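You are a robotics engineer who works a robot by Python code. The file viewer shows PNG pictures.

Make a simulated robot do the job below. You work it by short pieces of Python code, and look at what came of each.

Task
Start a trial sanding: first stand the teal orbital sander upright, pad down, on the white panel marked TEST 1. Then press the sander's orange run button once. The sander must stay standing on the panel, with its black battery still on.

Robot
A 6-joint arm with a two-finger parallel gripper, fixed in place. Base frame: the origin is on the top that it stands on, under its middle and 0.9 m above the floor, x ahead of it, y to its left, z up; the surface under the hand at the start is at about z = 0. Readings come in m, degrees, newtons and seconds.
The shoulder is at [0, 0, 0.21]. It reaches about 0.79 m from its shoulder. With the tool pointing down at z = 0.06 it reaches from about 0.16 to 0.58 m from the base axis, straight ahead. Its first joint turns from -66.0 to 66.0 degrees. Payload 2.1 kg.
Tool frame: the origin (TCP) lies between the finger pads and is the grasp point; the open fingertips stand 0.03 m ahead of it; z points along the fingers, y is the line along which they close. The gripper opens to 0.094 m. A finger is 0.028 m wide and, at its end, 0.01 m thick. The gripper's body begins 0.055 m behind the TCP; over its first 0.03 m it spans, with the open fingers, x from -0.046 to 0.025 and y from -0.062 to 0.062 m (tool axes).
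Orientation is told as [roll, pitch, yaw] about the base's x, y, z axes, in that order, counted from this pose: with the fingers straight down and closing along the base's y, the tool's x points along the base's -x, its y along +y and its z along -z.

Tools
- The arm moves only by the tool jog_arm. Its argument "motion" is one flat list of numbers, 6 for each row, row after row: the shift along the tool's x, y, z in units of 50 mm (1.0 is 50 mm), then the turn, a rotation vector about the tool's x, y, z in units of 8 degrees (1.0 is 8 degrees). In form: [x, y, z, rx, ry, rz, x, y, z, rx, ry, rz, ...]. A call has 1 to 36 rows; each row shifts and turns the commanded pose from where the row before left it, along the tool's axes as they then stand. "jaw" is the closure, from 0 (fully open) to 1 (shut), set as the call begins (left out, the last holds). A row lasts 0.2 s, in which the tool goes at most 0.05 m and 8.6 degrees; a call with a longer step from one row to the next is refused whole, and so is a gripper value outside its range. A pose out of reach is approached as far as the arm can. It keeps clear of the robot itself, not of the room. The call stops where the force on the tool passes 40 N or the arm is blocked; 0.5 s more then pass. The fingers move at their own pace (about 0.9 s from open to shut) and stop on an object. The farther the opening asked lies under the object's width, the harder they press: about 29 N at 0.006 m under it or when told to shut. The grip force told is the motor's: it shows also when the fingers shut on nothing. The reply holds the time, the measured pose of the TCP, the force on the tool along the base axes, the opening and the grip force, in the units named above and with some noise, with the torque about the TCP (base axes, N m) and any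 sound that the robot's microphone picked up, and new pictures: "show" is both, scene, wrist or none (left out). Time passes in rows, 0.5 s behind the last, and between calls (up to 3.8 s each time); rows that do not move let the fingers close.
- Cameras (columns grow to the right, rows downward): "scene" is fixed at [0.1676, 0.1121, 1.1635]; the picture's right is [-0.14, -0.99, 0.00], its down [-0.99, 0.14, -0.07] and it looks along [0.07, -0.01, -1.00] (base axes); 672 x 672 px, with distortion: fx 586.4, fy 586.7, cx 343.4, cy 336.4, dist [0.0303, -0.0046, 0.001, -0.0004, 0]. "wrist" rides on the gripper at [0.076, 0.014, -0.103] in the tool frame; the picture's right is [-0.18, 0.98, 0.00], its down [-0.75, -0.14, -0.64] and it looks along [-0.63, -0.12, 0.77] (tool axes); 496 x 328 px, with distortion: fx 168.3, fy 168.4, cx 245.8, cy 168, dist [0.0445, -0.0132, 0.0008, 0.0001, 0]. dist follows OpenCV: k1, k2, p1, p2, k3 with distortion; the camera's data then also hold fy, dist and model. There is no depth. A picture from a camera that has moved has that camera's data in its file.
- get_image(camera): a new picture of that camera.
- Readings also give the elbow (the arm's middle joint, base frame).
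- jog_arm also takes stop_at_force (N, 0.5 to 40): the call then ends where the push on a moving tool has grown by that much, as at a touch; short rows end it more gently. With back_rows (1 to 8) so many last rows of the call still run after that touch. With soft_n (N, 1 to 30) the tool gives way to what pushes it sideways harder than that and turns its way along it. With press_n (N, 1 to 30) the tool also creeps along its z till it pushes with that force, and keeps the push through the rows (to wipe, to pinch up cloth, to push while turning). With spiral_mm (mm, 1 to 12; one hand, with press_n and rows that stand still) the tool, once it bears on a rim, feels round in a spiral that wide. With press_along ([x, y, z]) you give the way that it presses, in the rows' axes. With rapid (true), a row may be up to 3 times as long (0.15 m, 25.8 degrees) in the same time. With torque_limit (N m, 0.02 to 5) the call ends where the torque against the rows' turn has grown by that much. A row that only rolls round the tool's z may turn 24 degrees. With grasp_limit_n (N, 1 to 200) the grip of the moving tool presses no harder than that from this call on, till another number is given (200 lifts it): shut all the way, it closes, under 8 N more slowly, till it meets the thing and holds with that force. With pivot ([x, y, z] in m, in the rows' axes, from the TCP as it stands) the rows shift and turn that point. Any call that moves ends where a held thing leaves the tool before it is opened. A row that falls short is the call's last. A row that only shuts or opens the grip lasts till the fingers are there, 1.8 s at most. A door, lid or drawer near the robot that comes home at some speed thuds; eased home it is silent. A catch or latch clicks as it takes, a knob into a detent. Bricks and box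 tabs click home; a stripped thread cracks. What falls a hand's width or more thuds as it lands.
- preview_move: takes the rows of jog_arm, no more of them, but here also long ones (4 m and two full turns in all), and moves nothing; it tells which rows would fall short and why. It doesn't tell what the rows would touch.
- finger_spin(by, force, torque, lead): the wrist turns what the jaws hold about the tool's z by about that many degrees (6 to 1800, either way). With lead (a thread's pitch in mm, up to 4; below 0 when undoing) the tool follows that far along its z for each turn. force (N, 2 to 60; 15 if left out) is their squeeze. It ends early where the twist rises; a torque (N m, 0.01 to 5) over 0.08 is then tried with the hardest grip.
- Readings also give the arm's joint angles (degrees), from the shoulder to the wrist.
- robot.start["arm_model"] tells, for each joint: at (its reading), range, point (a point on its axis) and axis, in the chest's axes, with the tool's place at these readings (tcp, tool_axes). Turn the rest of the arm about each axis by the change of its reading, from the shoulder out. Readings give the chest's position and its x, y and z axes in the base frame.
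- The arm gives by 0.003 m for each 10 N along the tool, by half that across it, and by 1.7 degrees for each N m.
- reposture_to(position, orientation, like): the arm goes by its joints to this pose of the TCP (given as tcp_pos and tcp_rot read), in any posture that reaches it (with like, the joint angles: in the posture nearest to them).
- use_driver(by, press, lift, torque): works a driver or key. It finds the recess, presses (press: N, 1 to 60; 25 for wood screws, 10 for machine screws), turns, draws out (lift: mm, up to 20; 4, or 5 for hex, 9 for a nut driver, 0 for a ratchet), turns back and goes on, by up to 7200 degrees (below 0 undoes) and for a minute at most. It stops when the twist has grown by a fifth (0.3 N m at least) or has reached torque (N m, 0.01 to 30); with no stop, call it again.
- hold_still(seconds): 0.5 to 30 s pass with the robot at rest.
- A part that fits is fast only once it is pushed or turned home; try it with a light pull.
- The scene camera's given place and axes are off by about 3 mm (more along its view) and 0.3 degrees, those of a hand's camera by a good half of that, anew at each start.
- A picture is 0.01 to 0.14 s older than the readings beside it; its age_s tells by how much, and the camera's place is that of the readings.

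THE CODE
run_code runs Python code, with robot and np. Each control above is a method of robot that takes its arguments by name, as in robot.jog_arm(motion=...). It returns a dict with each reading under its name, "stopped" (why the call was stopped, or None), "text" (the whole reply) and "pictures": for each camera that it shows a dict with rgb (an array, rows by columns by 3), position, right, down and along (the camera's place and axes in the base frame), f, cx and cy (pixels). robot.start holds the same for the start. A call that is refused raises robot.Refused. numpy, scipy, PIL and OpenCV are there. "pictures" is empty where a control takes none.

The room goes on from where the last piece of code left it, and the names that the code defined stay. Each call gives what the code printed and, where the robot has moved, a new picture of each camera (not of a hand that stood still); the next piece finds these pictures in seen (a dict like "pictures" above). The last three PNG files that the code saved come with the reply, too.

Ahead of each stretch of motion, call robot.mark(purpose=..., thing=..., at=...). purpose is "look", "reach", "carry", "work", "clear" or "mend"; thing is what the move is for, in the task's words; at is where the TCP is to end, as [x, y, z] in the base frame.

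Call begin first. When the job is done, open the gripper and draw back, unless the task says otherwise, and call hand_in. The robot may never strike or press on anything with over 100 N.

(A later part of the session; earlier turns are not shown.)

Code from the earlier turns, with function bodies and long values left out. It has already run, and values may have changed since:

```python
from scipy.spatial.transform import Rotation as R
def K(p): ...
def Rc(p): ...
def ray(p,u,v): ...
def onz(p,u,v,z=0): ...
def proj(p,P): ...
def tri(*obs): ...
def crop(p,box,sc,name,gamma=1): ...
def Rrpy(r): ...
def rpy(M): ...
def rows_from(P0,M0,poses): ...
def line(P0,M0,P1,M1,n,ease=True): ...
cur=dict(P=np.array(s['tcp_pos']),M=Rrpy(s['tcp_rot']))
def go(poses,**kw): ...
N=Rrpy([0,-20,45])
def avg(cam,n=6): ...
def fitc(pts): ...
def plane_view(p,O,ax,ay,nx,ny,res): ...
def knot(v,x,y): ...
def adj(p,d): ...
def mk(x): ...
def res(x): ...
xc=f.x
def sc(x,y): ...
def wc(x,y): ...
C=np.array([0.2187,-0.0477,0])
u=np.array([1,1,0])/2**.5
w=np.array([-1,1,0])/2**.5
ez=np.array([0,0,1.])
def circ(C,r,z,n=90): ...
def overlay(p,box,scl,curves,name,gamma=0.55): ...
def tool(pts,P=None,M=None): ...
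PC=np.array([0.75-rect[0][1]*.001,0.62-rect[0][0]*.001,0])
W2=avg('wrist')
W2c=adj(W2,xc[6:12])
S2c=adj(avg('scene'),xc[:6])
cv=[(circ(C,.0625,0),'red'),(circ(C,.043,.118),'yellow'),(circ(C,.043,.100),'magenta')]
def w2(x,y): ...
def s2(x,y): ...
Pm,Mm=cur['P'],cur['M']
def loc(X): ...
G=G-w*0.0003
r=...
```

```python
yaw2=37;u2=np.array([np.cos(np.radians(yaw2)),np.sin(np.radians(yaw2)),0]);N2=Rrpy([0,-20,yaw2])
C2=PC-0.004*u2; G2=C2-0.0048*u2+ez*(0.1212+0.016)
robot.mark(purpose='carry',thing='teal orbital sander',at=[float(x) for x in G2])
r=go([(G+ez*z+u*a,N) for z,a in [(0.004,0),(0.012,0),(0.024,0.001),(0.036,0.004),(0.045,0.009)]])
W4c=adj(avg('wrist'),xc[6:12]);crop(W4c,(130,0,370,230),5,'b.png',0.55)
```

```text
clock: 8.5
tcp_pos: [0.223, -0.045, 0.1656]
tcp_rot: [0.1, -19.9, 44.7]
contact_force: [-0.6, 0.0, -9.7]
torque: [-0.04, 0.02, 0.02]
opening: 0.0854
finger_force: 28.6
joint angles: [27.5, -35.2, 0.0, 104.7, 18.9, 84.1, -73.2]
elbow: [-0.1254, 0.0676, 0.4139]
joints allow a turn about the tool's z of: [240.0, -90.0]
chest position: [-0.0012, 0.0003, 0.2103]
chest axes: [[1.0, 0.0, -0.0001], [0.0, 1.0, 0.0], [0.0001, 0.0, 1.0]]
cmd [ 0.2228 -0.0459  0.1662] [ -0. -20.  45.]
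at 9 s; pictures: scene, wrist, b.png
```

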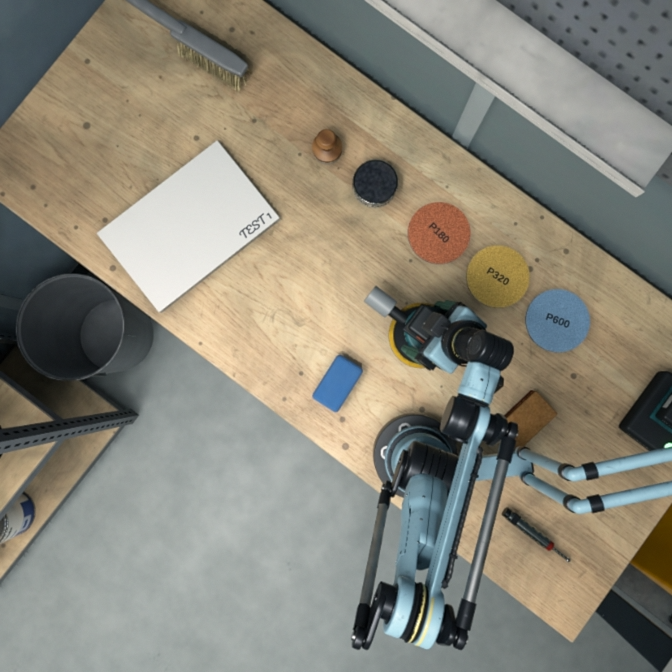

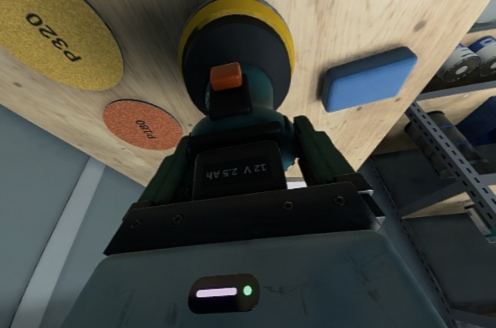

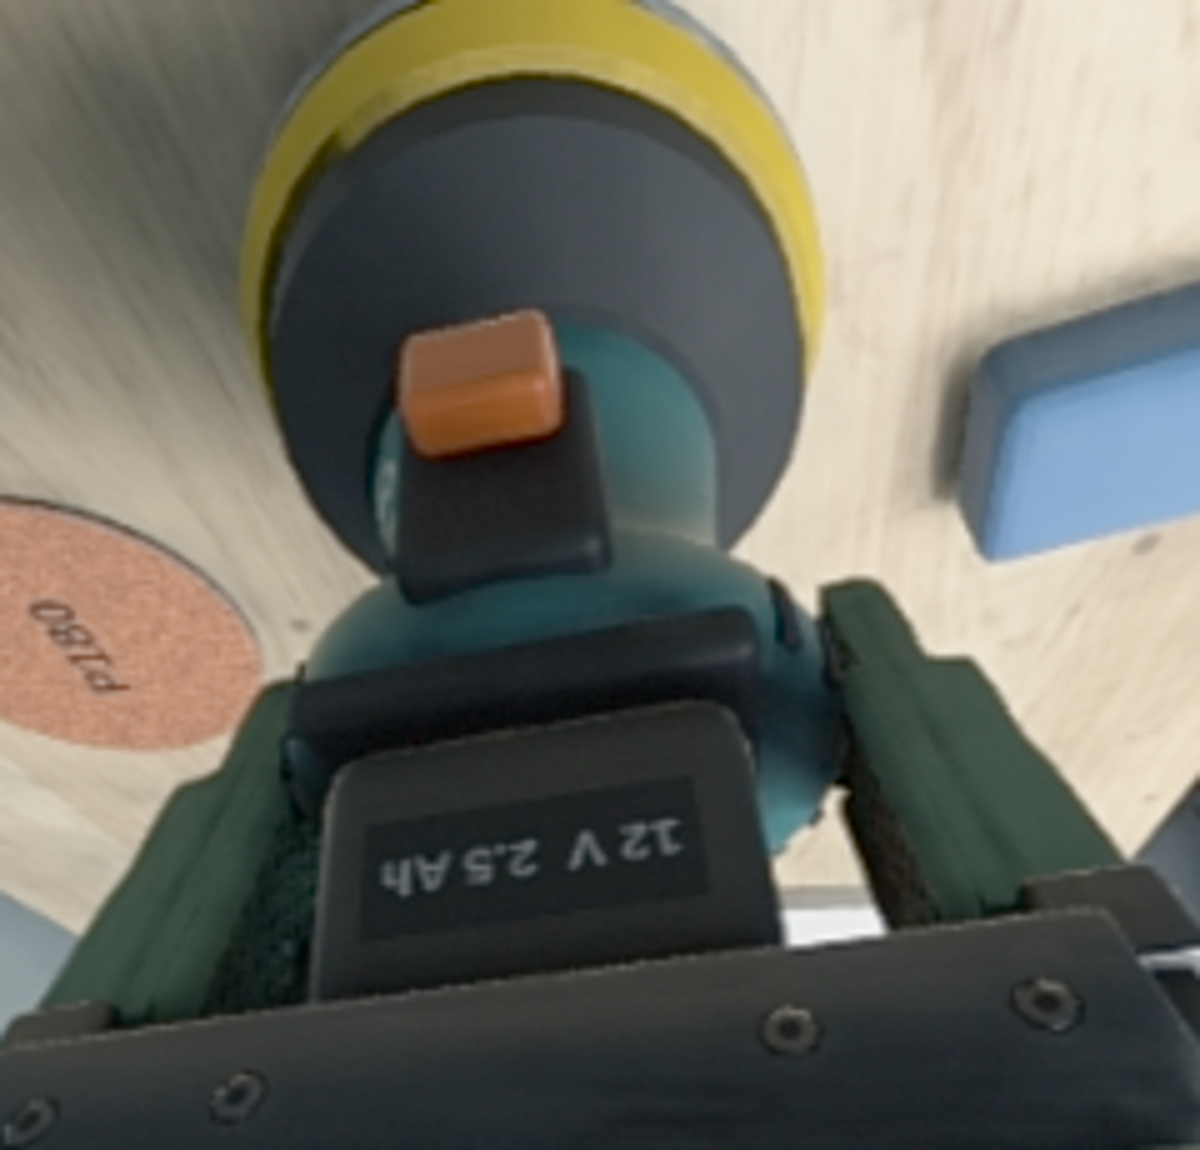

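```python
n=18;ps=[];P0=cur['P'].copy();P1=G2+ez*0.014;rv=R.from_matrix(N.T@N2).as_rotvec()
for i in range(1,n+1):
    t=i/n;e=3*t*t-2*t**3
    p=P0+e*(P1-P0);p[2]=P0[2]+0.012*np.sin(np.pi*t)+(P1[2]-P0[2])*t**4
    ps.append((p,N@R.from_rotvec(rv*e).as_matrix()))
print(robot.preview_move(motion=rows_from(cur['P'],cur['M'],ps+[(G2-ez*0.005,N2)]))['text'])
r=go(ps)
W5c=adj(avg('wrist'),xc[6:12]);crop(W5c,(130,0,370,230),5,'b.png',0.55)
```

```text
every row is in reach
clock: 12.6
tcp_pos: [0.4933, 0.3726, 0.1516]
tcp_rot: [-0.1, -19.7, 36.9]
contact_force: [-0.5, 0.7, -9.8]
torque: [-0.06, 0.07, -0.01]
opening: 0.0854
finger_force: 28.9
joint angles: [-37.1, 54.2, 0.0, 94.6, -0.1, 70.2, 0.2]
elbow: [0.1587, 0.1209, 0.3569]
joints allow a turn about the tool's z of: [170.0, -170.0]
chest position: [-0.0012, 0.0003, 0.2103]
chest axes: [[1.0, 0.0, -0.0001], [0.0, 1.0, -0.0001], [0.0001, 0.0001, 1.0]]
cmd [0.4942 0.3716 0.1512] [ -0. -20.  37.]
at 13 s; pictures: scene, wrist, b.png
```

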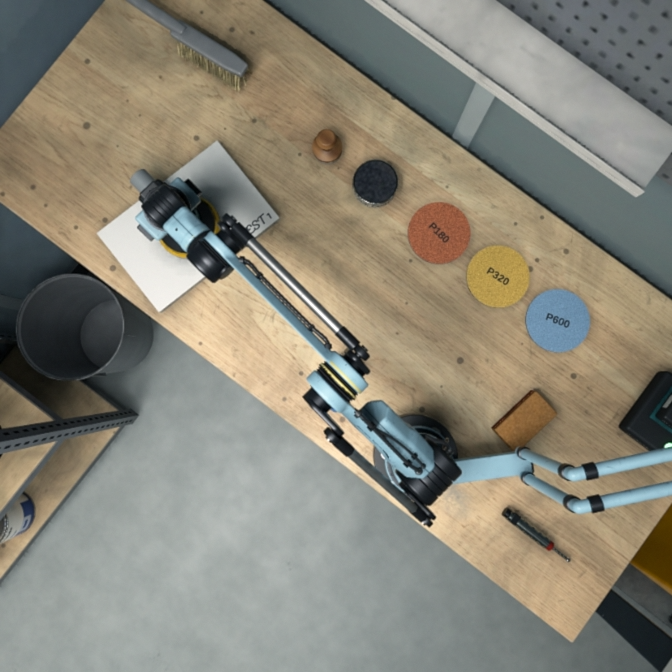

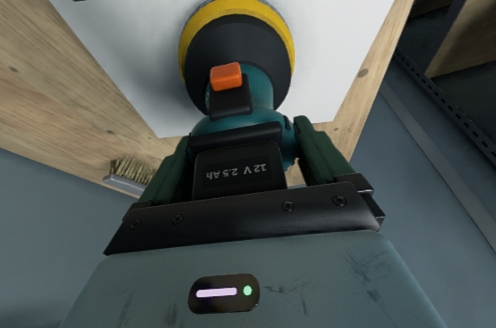

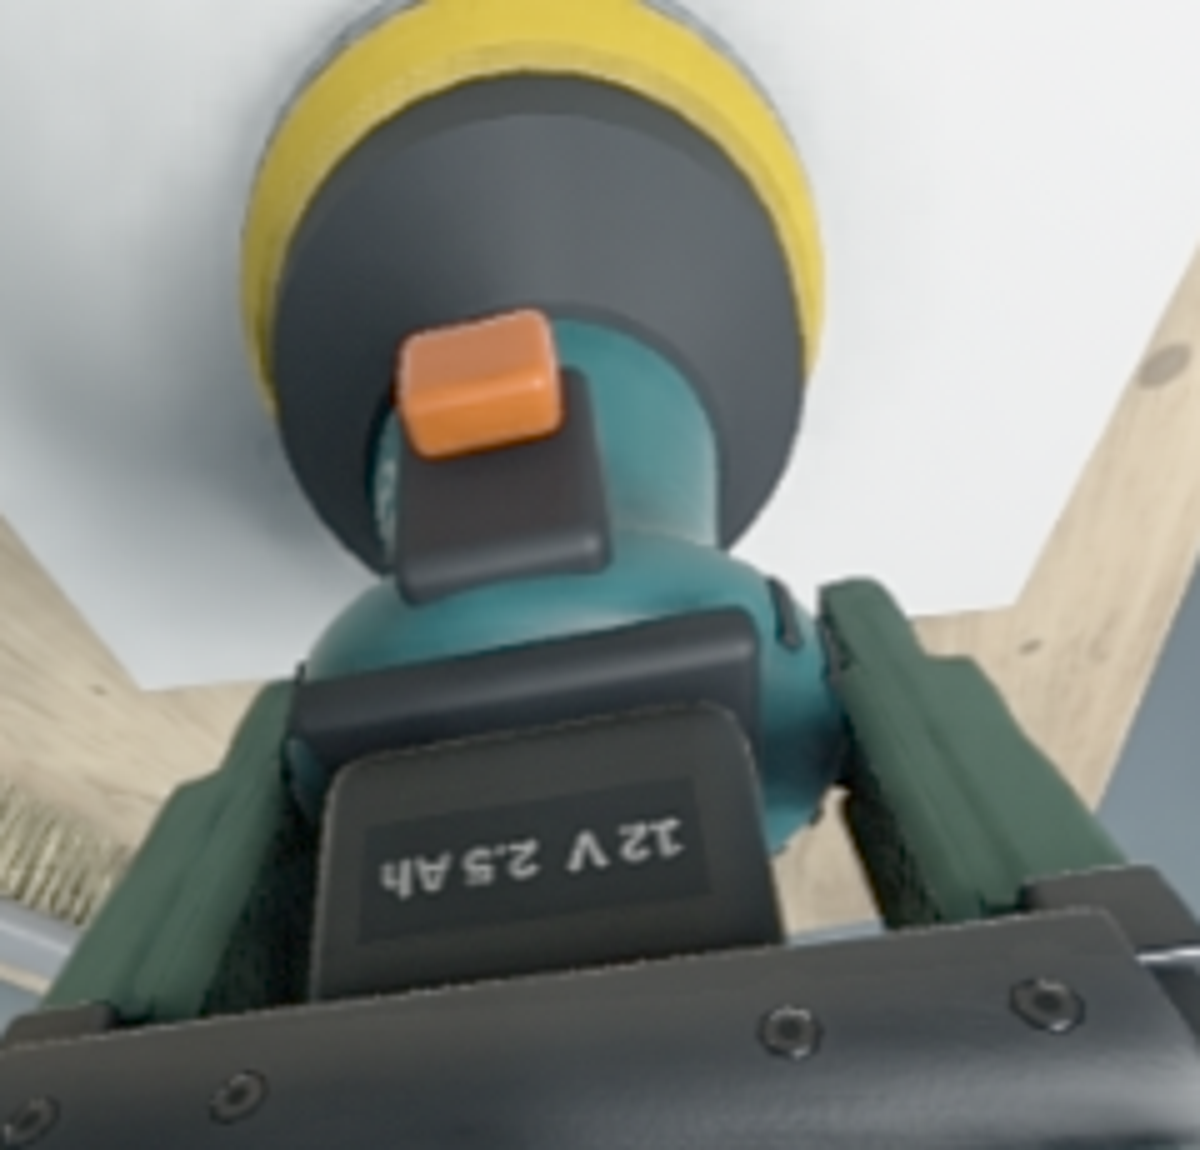

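```python
P1=cur['P'].copy()
r=go([(P1-ez*d,N2) for d in (0.004,0.008,0.011,0.013,0.015,0.017,0.019,0.021)],stop_at_force=7)
```

```text
clock: 14.2
tcp_pos: [0.4945, 0.3708, 0.1404]
tcp_rot: [0.0, -19.9, 36.9]
contact_force: [-0.8, -0.8, -7.1]
torque: [0.0, 0.02, -0.03]
opening: 0.0854
finger_force: 28.7
joint angles: [-37.0, 54.4, 0.0, 97.0, 0.0, 70.0, 0.1]
elbow: [0.1587, 0.1209, 0.3569]
joints allow a turn about the tool's z of: [170.0, -170.0]
chest position: [-0.0012, 0.0003, 0.2103]
chest axes: [[1.0, 0.0, -0.0001], [0.0, 1.0, -0.0001], [0.0001, 0.0001, 1.0]]
stopped in row 6: the force on the tool changed by as much as was asked; the commanded pose now lies on the row's line, as far along as the tool got
cmd [0.4945 0.3708 0.1404] [  0.  -19.9  36.9]
at 14 s; pictures: scene, wrist
```

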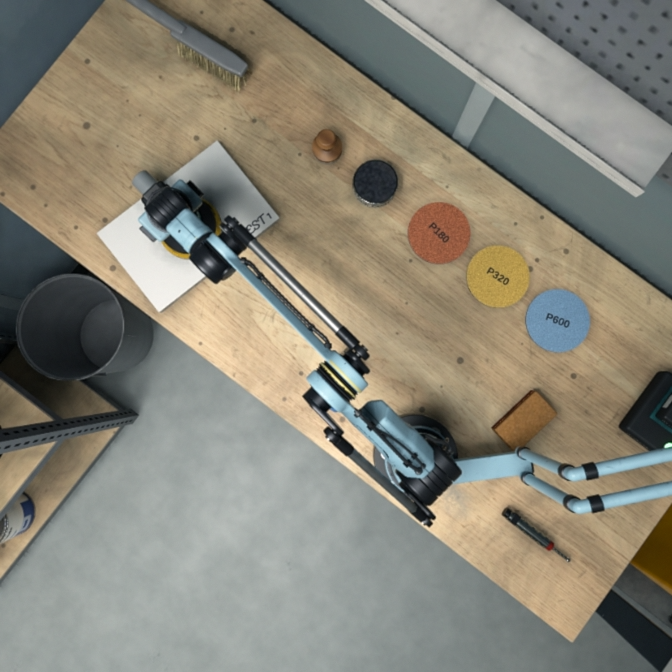

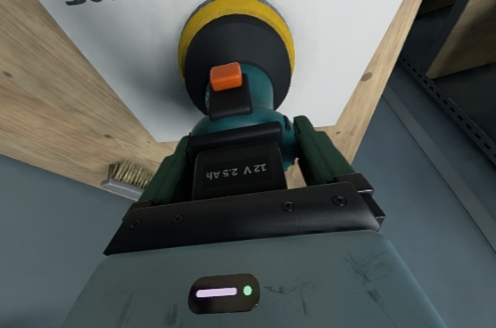

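```python
cur.update(P=np.array([G2[0],G2[1],0.1404]),M=N2)
Pd=cur['P']-ez*0.0015
r=go([(Pd,N2)])
def NT(th): return Rrpy([0,-th,yaw2])
n=8;back=[]
for i in range(1,n+1):
    t=i/n;e=0.3*t+0.7*(3*t*t-2*t**3)
    p=Pd+u2*(-0.108*e)+ez*(0.010*np.sin(np.pi*e)-0.014*e*e);back.append((p,NT(20+25*e**1.5)))
for p,m in [(Pd,N2)]+back:
    print([((C2+u2*a+ez*(0.018+z)-p)@m)[[0,2]] for a,z in [(-0.034,0.166),(0.034,0.166),(-0.054,0.089)]])
print(robot.preview_move(motion=rows_from(cur['P'],cur['M'],back))['text'])
```

```text
clock: 14.6
tcp_pos: [0.4946, 0.3709, 0.1402]
tcp_rot: [-0.1, -20.1, 36.9]
contact_force: [-0.6, -1.3, -4.3]
torque: [0.02, 0.07, 0.01]
opening: 0.0854
finger_force: 28.7
joint angles: [-37.0, 54.5, 0.0, 97.0, 0.0, 70.0, 0.0]
elbow: [0.1634, 0.1208, 0.355]
joints allow a turn about the tool's z of: [170.0, -170.0]
chest position: [-0.0012, 0.0003, 0.2103]
chest axes: [[1.0, 0.0, -0.0001], [0.0, 1.0, 0.0], [0.0001, 0.0, 1.0]]
cmd [0.4942 0.3716 0.1389] [  0. -20.  37.]
[array([ 0.012 , -0.0524]), array([-0.0519, -0.0291]), array([0.0571, 0.0131])]
[array([ 0.0055, -0.048 ]), array([-0.0582, -0.0242]), array([0.0511, 0.0172])]
[array([-0.0064, -0.0407]), array([-0.0695, -0.0152]), array([0.041 , 0.0233])]
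[array([-0.0222, -0.0316]), array([-0.0839, -0.003 ]), array([0.0283, 0.0299])]
[array([-0.0403, -0.0219]), array([-0.0999,  0.0109]), array([0.0143, 0.036 ])]
[array([-0.0592, -0.0119]), array([-0.1158,  0.0257]), array([0.0001, 0.0412])]
[array([-0.0765, -0.0018]), array([-0.1298,  0.0405]), array([-0.013 ,  0.0461])]
[array([-0.09  ,  0.0076]), array([-0.1401,  0.0536]), array([-0.0232,  0.0509])]
[array([-0.0975,  0.0139]), array([-0.1456,  0.062 ]), array([-0.0289,  0.0542])]
every row is in reach
at 15 s; pictures: scene, wrist
```

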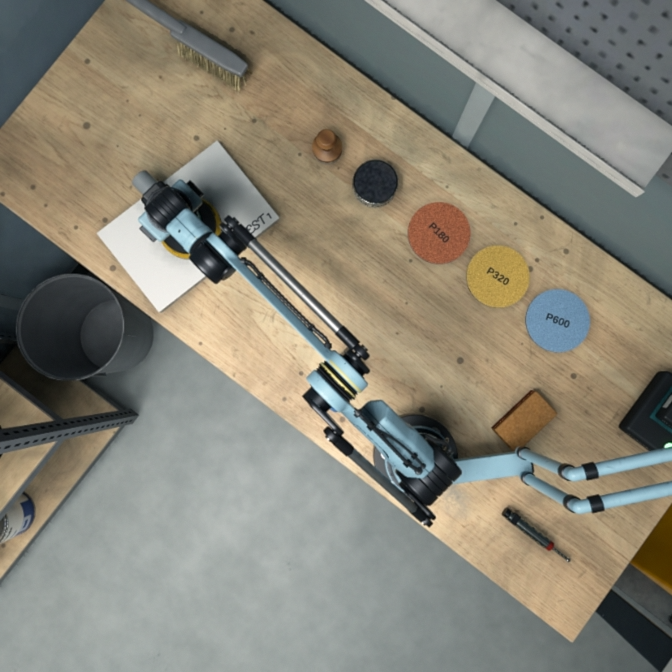

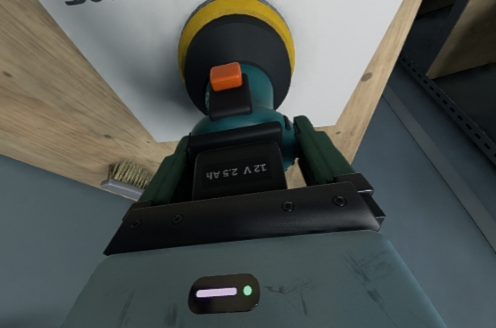

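```python
W6c=adj(avg('wrist'),xc[6:12])
robot.mark(purpose='clear',thing='teal orbital sander',at=[float(x) for x in back[-1][0]])
r=go([(Pd,N2)],jaw=0)
if r['opening']>0.092:
    r=go(back)
    W7c=adj(avg('wrist'),xc[6:12]);S7c=adj(avg('scene'),xc[:6])
    crop(W7c,(150,30,350,210),6,'a.png',0.6);crop(S7c,(85,130,295,320),5,'b.png',0.8)
```

```text
clock: 15.6
tcp_pos: [0.4949, 0.3711, 0.1409]
tcp_rot: [-0.1, -20.1, 36.9]
contact_force: [-0.7, 0.1, -0.1]
mean force: [-0.42, -0.41, -3.33]
torque: [0.02, 0.01, -0.04]
opening: 0.0944
finger_force: 0.1
joint angles: [-37.0, 54.5, 0.0, 96.8, 0.0, 70.0, 0.0]
elbow: [0.1634, 0.1208, 0.355]
joints allow a turn about the tool's z of: [170.0, -170.0]
chest position: [-0.0012, 0.0003, 0.2103]
chest axes: [[1.0, 0.0, 0.0], [0.0, 1.0, 0.0], [0.0, 0.0, 1.0]]
cmd [0.4942 0.3716 0.1389] [  0. -20.  37.]
clock: 17.5
tcp_pos: [0.4073, 0.3079, 0.1256]
tcp_rot: [0.5, -44.9, 36.7]
contact_force: [0.4, -0.3, 0.1]
torque: [-0.01, 0.0, -0.02]
opening: 0.0944
finger_force: 0.0
joint angles: [-36.9, 22.4, 0.0, 134.8, 0.3, 45.1, 0.0]
elbow: [0.0769, 0.0567, 0.4436]
joints allow a turn about the tool's z of: [170.0, -170.0]
chest position: [-0.0012, 0.0003, 0.2103]
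chest axes: [[1.0, 0.0, 0.0], [0.0, 1.0, 0.0], [0.0, 0.0, 1.0]]
cmd [0.408  0.3066 0.1249] [  0. -45.  37.]
at 18 s; pictures: scene, wrist, a.png, b.png
```

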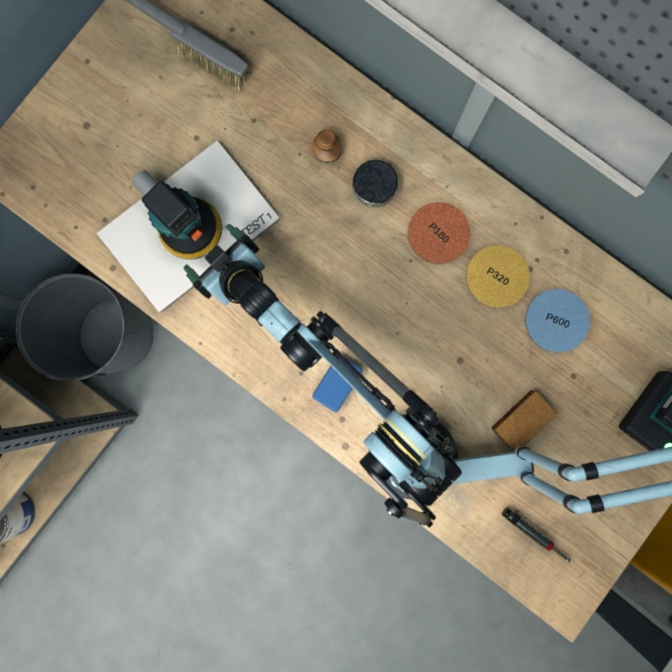

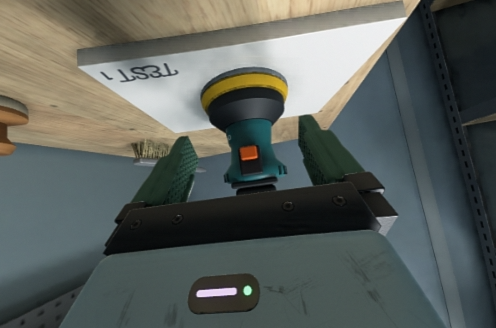

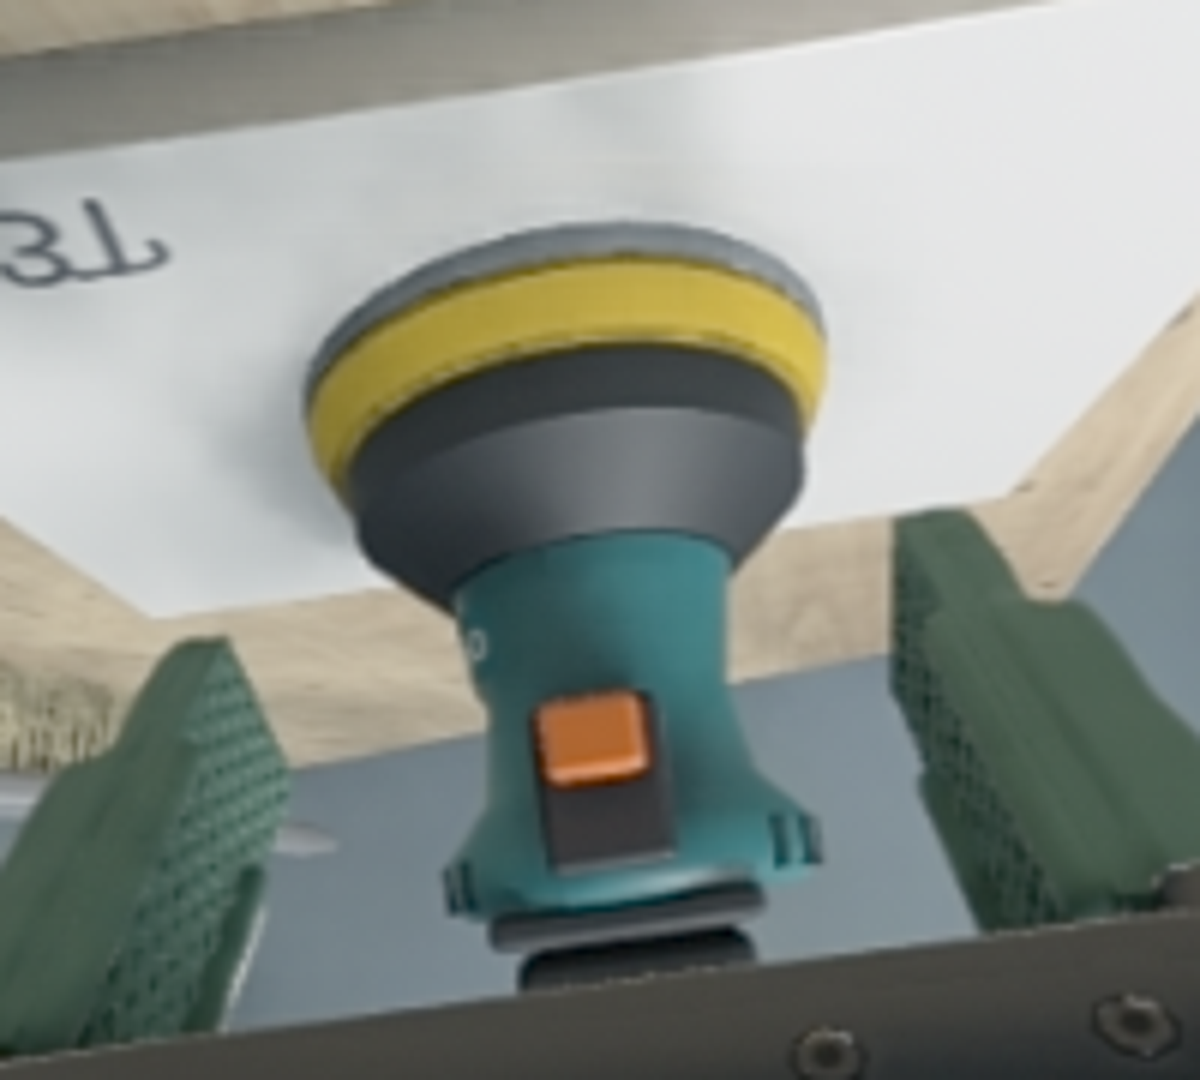

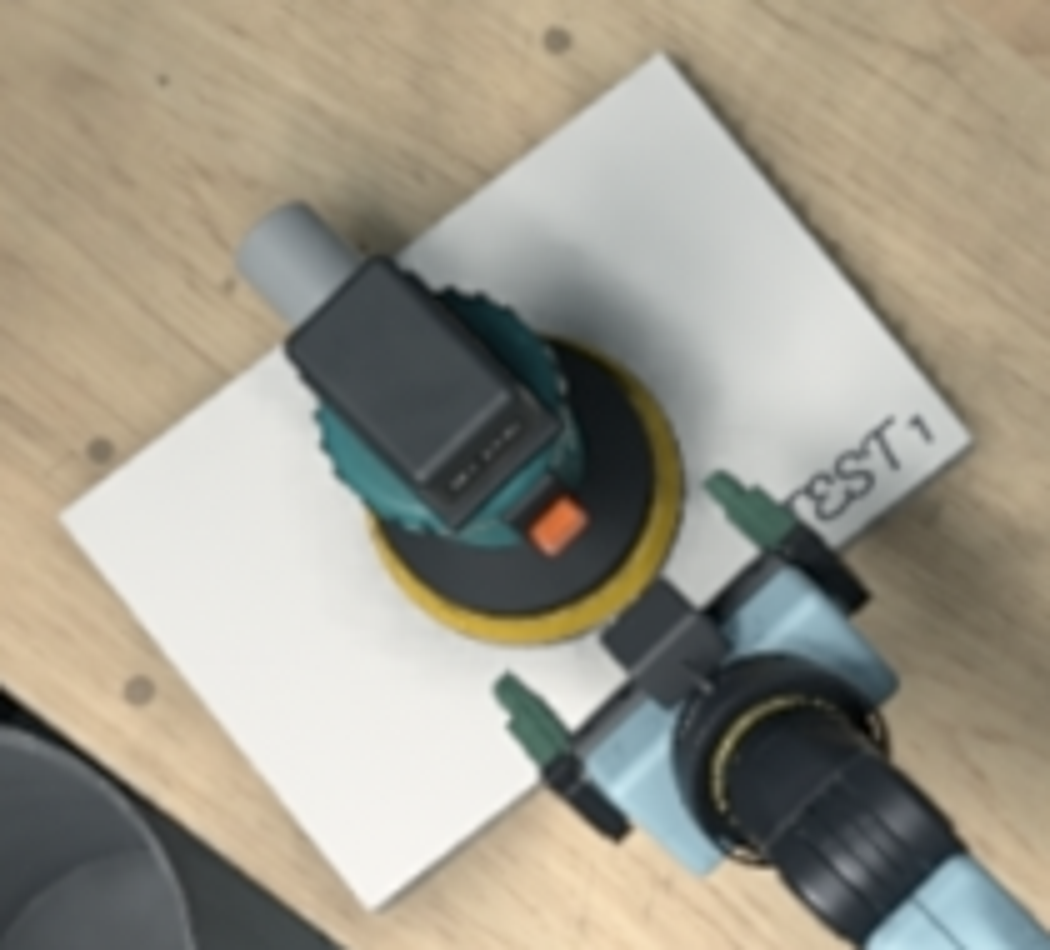

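```python
v2=np.cross(ez,u2)
def loc2(X): return np.array([(X-C2)@u2,(X-C2)@v2,X[2]])
def w7(x,y): return (W7c,150+x/6-0.5,30+y/6-0.5)
def w6(x,y): return (W6c,130+x/5-0.5,y/5-0.5)
def s7(x,y): return (S7c,85+x/5-0.5,130+y/5-0.5)
for n,(a,b) in dict(bot=((590,695),(472,320)),top=((598,772),(480,388))).items():
    X,e=tri(w7(*a),w6(*b));print(n,loc2(X),e)
X,e=tri(w7(595,738),s7(557,525));print('ctr',loc2(X),e)
c,rr,_=fitc([onz(*w7(*c),0.018) for c in [(320,352),(380,298),(450,258),(540,230),(620,221),(700,228),(770,256),(815,305)]]);print('pad W',loc2(np.r_[c,0]),rr)
c,rr,_=fitc([onz(*s7(*c),0.018) for c in [(400,580),(460,632),(530,646),(600,625),(660,570),(685,490),(668,410)]]);print('pad S',loc2(np.r_[c,0]),rr)
Pm,Mm=np.array(r['tcp_pos']),Rrpy(r['tcp_rot'])
for n,c in dict(L1=(846,484),L2=(844,625),R1=(288,582),R2=(345,700)).items():
    o,d=ray(W7c,*w2(*c)[1:]);X=o+d*((Pm+0.03*Mm[:,2]-o)@Mm[:,2])/(d@Mm[:,2]);print(n,loc2(X),(X-Pm)@Mm)
for a,b in (((844,625),(502,675)),((345,700),(712,472))):
    X,e=tri((W7c,*w2(*a)[1:]),s7(*b));print('tip',loc2(X),(X-Pm)@Mm,e)
print('edge meas',loc2(Pm+Mm@[-.014,0,.03]),'cmd',loc2(cur['P']+cur['M']@[-.014,0,.03]))
def face(uu,v0,z0,z1,hw=0.0105):
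    k=[C2+u2*uu+v2*(v0+a)+ez*z for a,z in[(-hw,z0),(hw,z0),(hw,z1),(-hw,z1)]]
    return np.concatenate([np.linspace(k[i],k[(i+1)%4],8) for i in range(4)])
cv=[(face(-0.055,0,0.100,0.116),'lime'),(face(-0.047,0,0.100,0.116),'blue')]
overlay(W7c,(215,120,285,195),12,cv,'a.png');overlay(W6c,(190,45,270,125),11,cv,'b.png');overlay(S7c,(175,215,220,260),20,cv,'c.png')
```

```text
bot [-0.0565  0.0012  0.1016] [0.0002, 0.0002]
top [-0.0566  0.0014  0.1159] [0.0005, 0.0005]
ctr [-0.0522  0.0008  0.1088] [0.0, 0.0]
pad W [-0.0052  0.0015  0.    ] 0.06
pad S [-0.0012 -0.0004  0.    ] 0.0623
L1 [-0.1008  0.0494  0.0953] [0.0132 0.0478 0.03  ]
L2 [-0.0816  0.0494  0.1144] [-0.0139  0.0479  0.03  ]
R1 [-0.1007 -0.0465  0.0947] [ 0.0132 -0.0481  0.03  ]
R2 [-0.082  -0.0462  0.1134] [-0.0132 -0.0478  0.03  ]
tip [-0.0792  0.0512  0.1139] [-0.0152  0.0497  0.0321] [0.0013, 0.0013]
tip [-0.0778 -0.0503  0.1122] [-0.0154 -0.0519  0.0338] [0.0022, 0.0022]
edge meas [-0.0815  0.0015  0.1142] cmd [-0.0817 -0.      0.1136]
at 18 s; pictures: a.png, b.png, c.png
```

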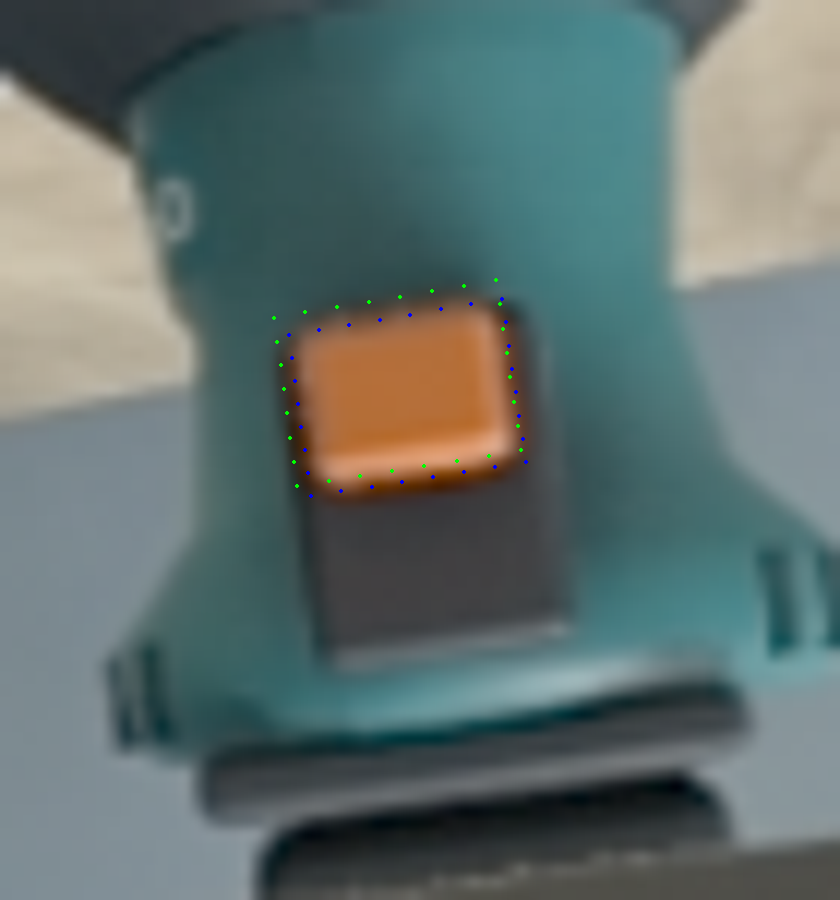

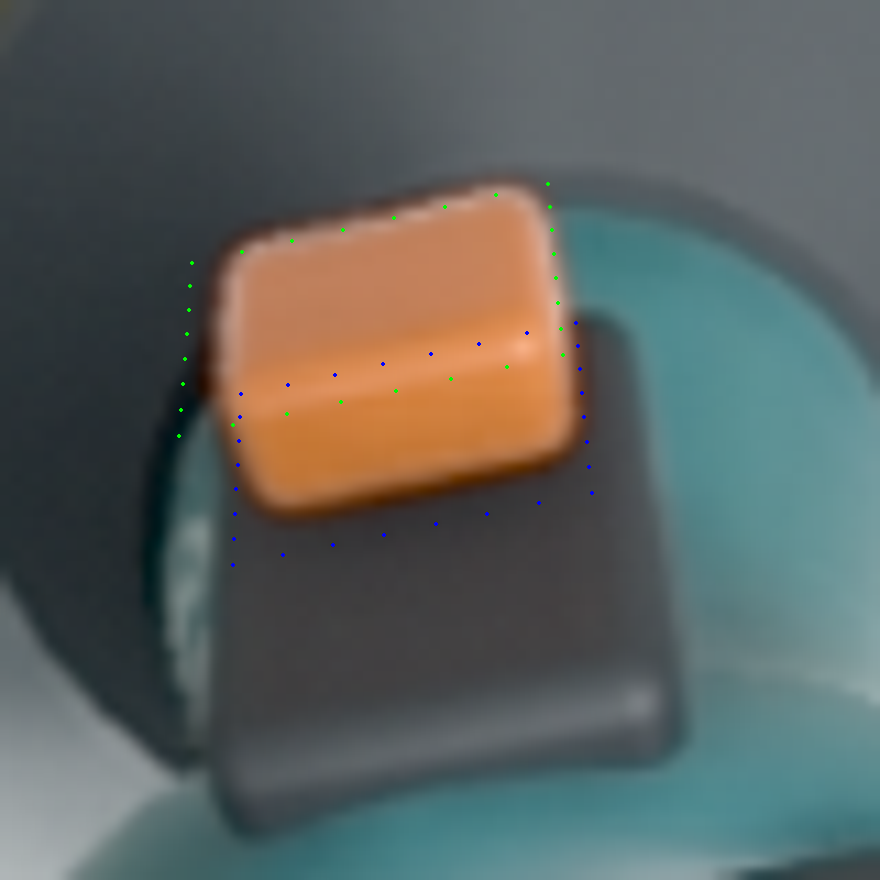

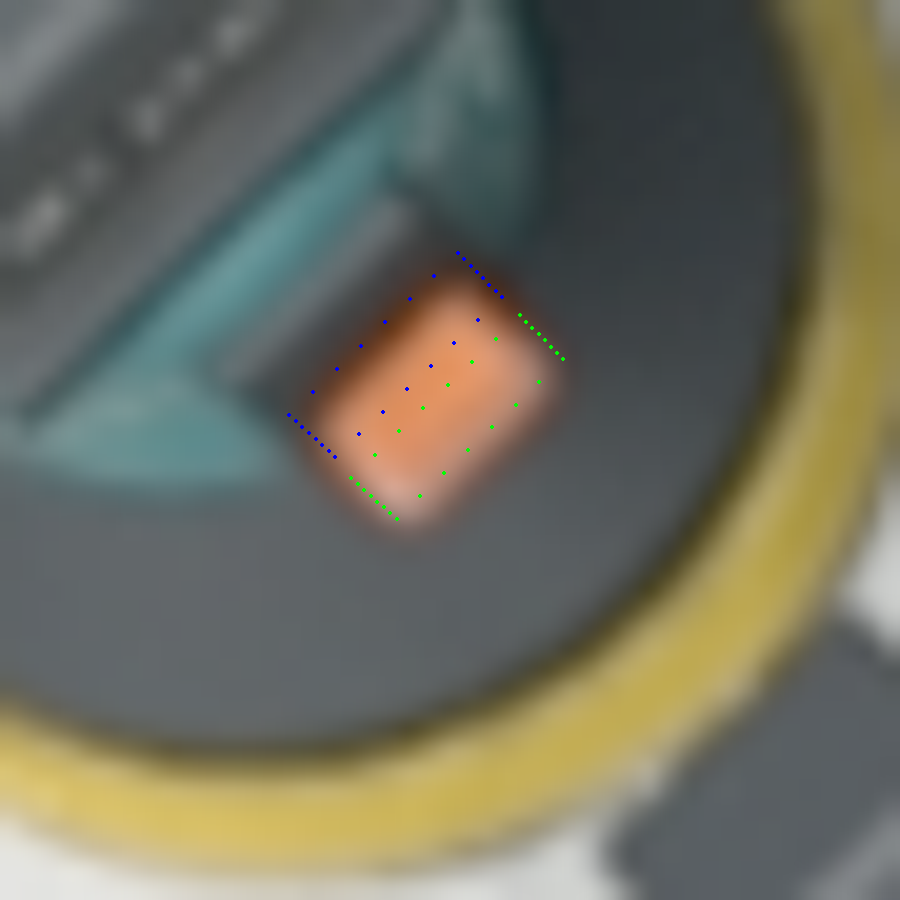

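```python
N3=NT(45);Pb=cur['P'].copy()
Ppre=Pb+u2*0.017-ez*0.002-v2*0.0005
robot.mark(purpose='reach',thing='orange run button',at=[float(x) for x in Ppre])
r=go(line(Pb,N3,Ppre,N3,6),jaw=1)
W8c=adj(avg('wrist'),xc[6:12]);S8c=adj(avg('scene'),xc[:6])
crop(W8c,(150,30,350,210),6,'a.png',0.6);crop(S8c,(130,165,260,295),8,'b.png',0.7)
```

```text
clock: 19.0
tcp_pos: [0.4218, 0.3177, 0.1237]
tcp_rot: [0.2, -45.0, 36.9]
contact_force: [-0.1, 0.5, 0.3]
torque: [-0.01, 0.01, -0.02]
opening: 0.0
finger_force: 22.4
joint angles: [-36.9, 25.9, 0.0, 133.9, 0.2, 45.0, -0.1]
elbow: [0.0874, 0.0638, 0.435]
joints allow a turn about the tool's z of: [170.0, -170.0]
chest position: [-0.0012, 0.0003, 0.2103]
chest axes: [[1.0, 0.0, 0.0], [0.0, 1.0, 0.0], [0.0, 0.0, 1.0]]
cmd [0.4218 0.3165 0.1229] [  0. -45.  37.]
at 19 s; pictures: scene, wrist, a.png, b.png
```

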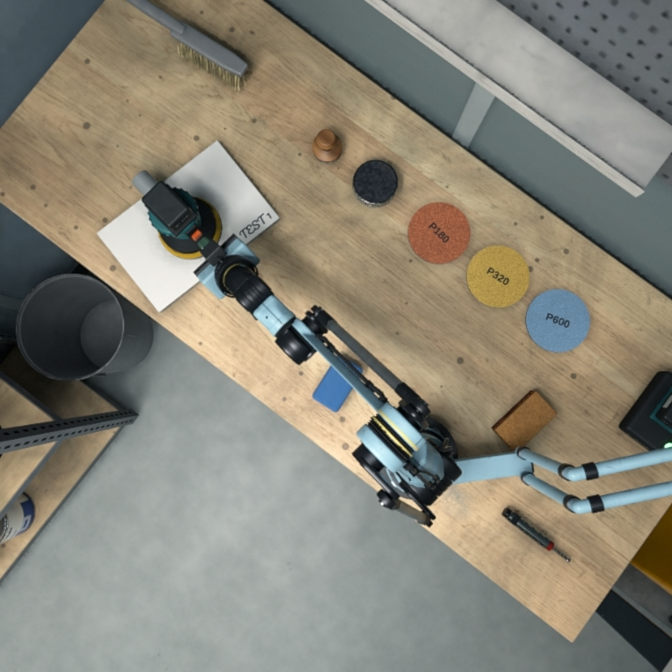

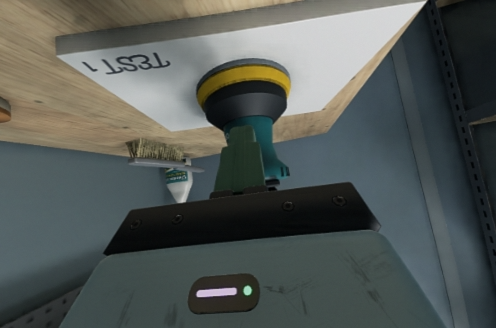

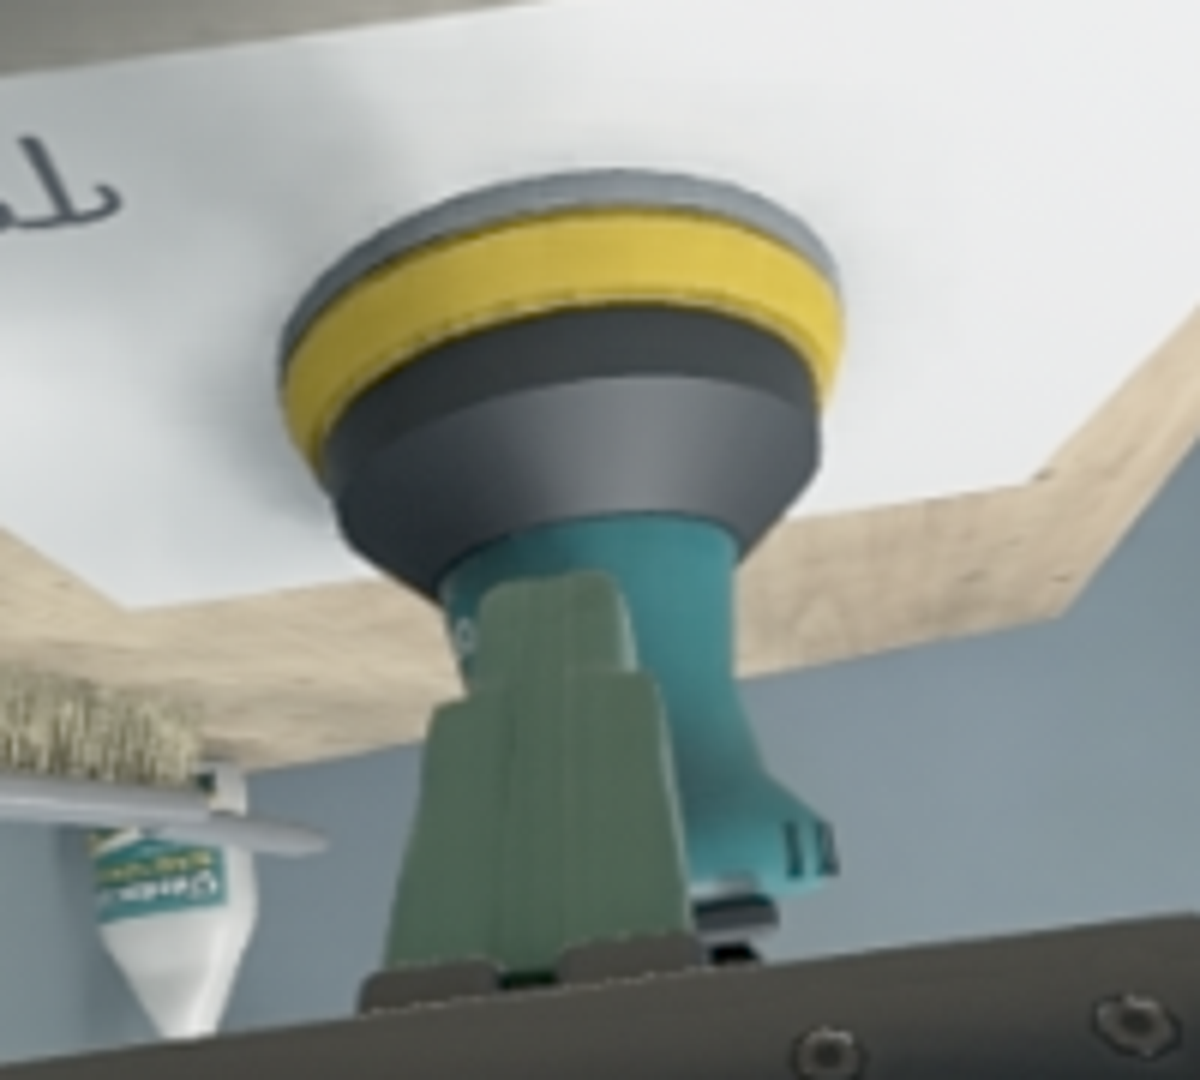

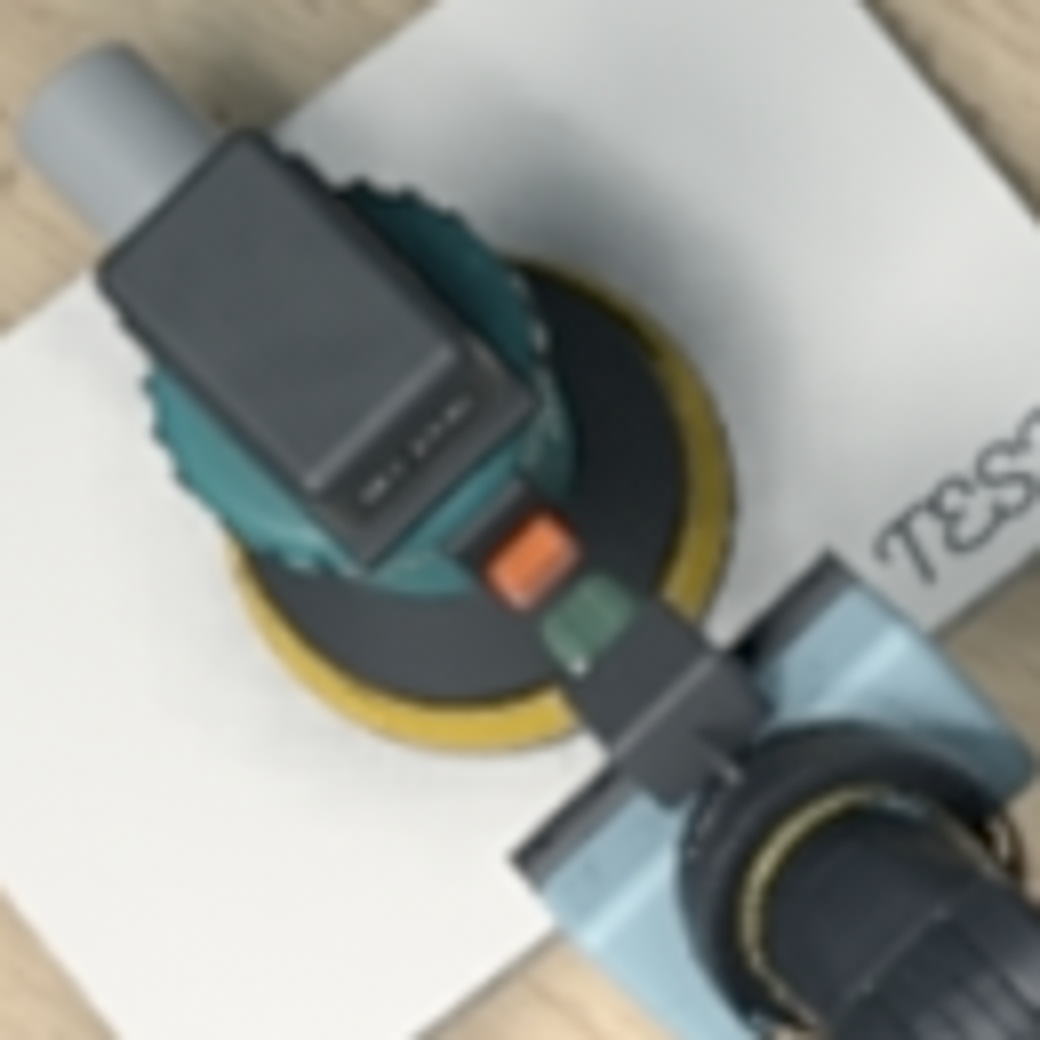

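```python
dirp=u2-0.2*ez
ds=[0.003,0.006,0.008,0.010,0.0115,0.013,0.0145,0.016,0.0175,0.019,0.020]
Pe=Ppre+dirp*ds[-1]
ps=[(Ppre+dirp*d,N3) for d in ds]+[(Pe-u2*0.012,N3),(Pe-u2*0.034+ez*0.004,N3)]
robot.mark(purpose='work',thing='orange run button',at=[float(x) for x in Ppre+dirp*0.015])
r=go(ps,stop_at_force=6,back_rows=2)
print({k:v for k,v in r.items() if k not in('pictures','text')})
W9c=adj(avg('wrist'),xc[6:12]);S9c=adj(avg('scene'),xc[:6])
crop(W9c,(150,30,350,210),6,'a.png',0.6);crop(S9c,(130,165,260,295),8,'b.png',0.7)
```

```text
clock: 22.0
tcp_pos: [0.4046, 0.3033, 0.1236]
tcp_rot: [0.1, -45.1, 36.9]
contact_force: [0.7, 0.4, -0.2]
torque: [0.0, -0.01, -0.02]
opening: 0.0
finger_force: 22.4
joint angles: [-36.9, 22.0, 0.0, 136.1, 0.1, 44.9, 0.0]
elbow: [0.0743, 0.0583, 0.4431]
joints allow a turn about the tool's z of: [170.0, -170.0]
a touch in row 8; it went on from row 12
chest position: [-0.0012, 0.0003, 0.2103]
chest axes: [[1.0, 0.0, 0.0], [0.0, 1.0, 0.0], [0.0, 0.0, 1.0]]
heard: click
cmd [0.4107 0.308  0.1229] [  0. -45.  37.]
{'stopped': None, 'clock': 22.0, 'tcp_pos': [0.4046, 0.3033, 0.1236], 'tcp_rot': [0.1, -45.1, 36.9], 'contact_force': [0.7, 0.4, -0.2], 'torque': [0.0, -0.01, -0.02], 'opening': 0.0, 'finger_force': 22.4, 'joint angles': [-36.9, 22.0, 0.0, 136.1, 0.1, 44.9, 0.0], 'elbow': [0.0743, 0.0583, 0.4431], "joints allow a turn about the tool's z of": [170.0, -170.0], 'a touch in row 8; it went on from row 12': '', 'chest position': [-0.0012, 0.0003, 0.2103], 'chest axes': [[1.0, 0.0, 0.0], [0.0, 1.0, 0.0], [0.0, 0.0, 1.0]], 'heard': 'click'}
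at 22 s; pictures: scene, wrist, a.png, b.png
```

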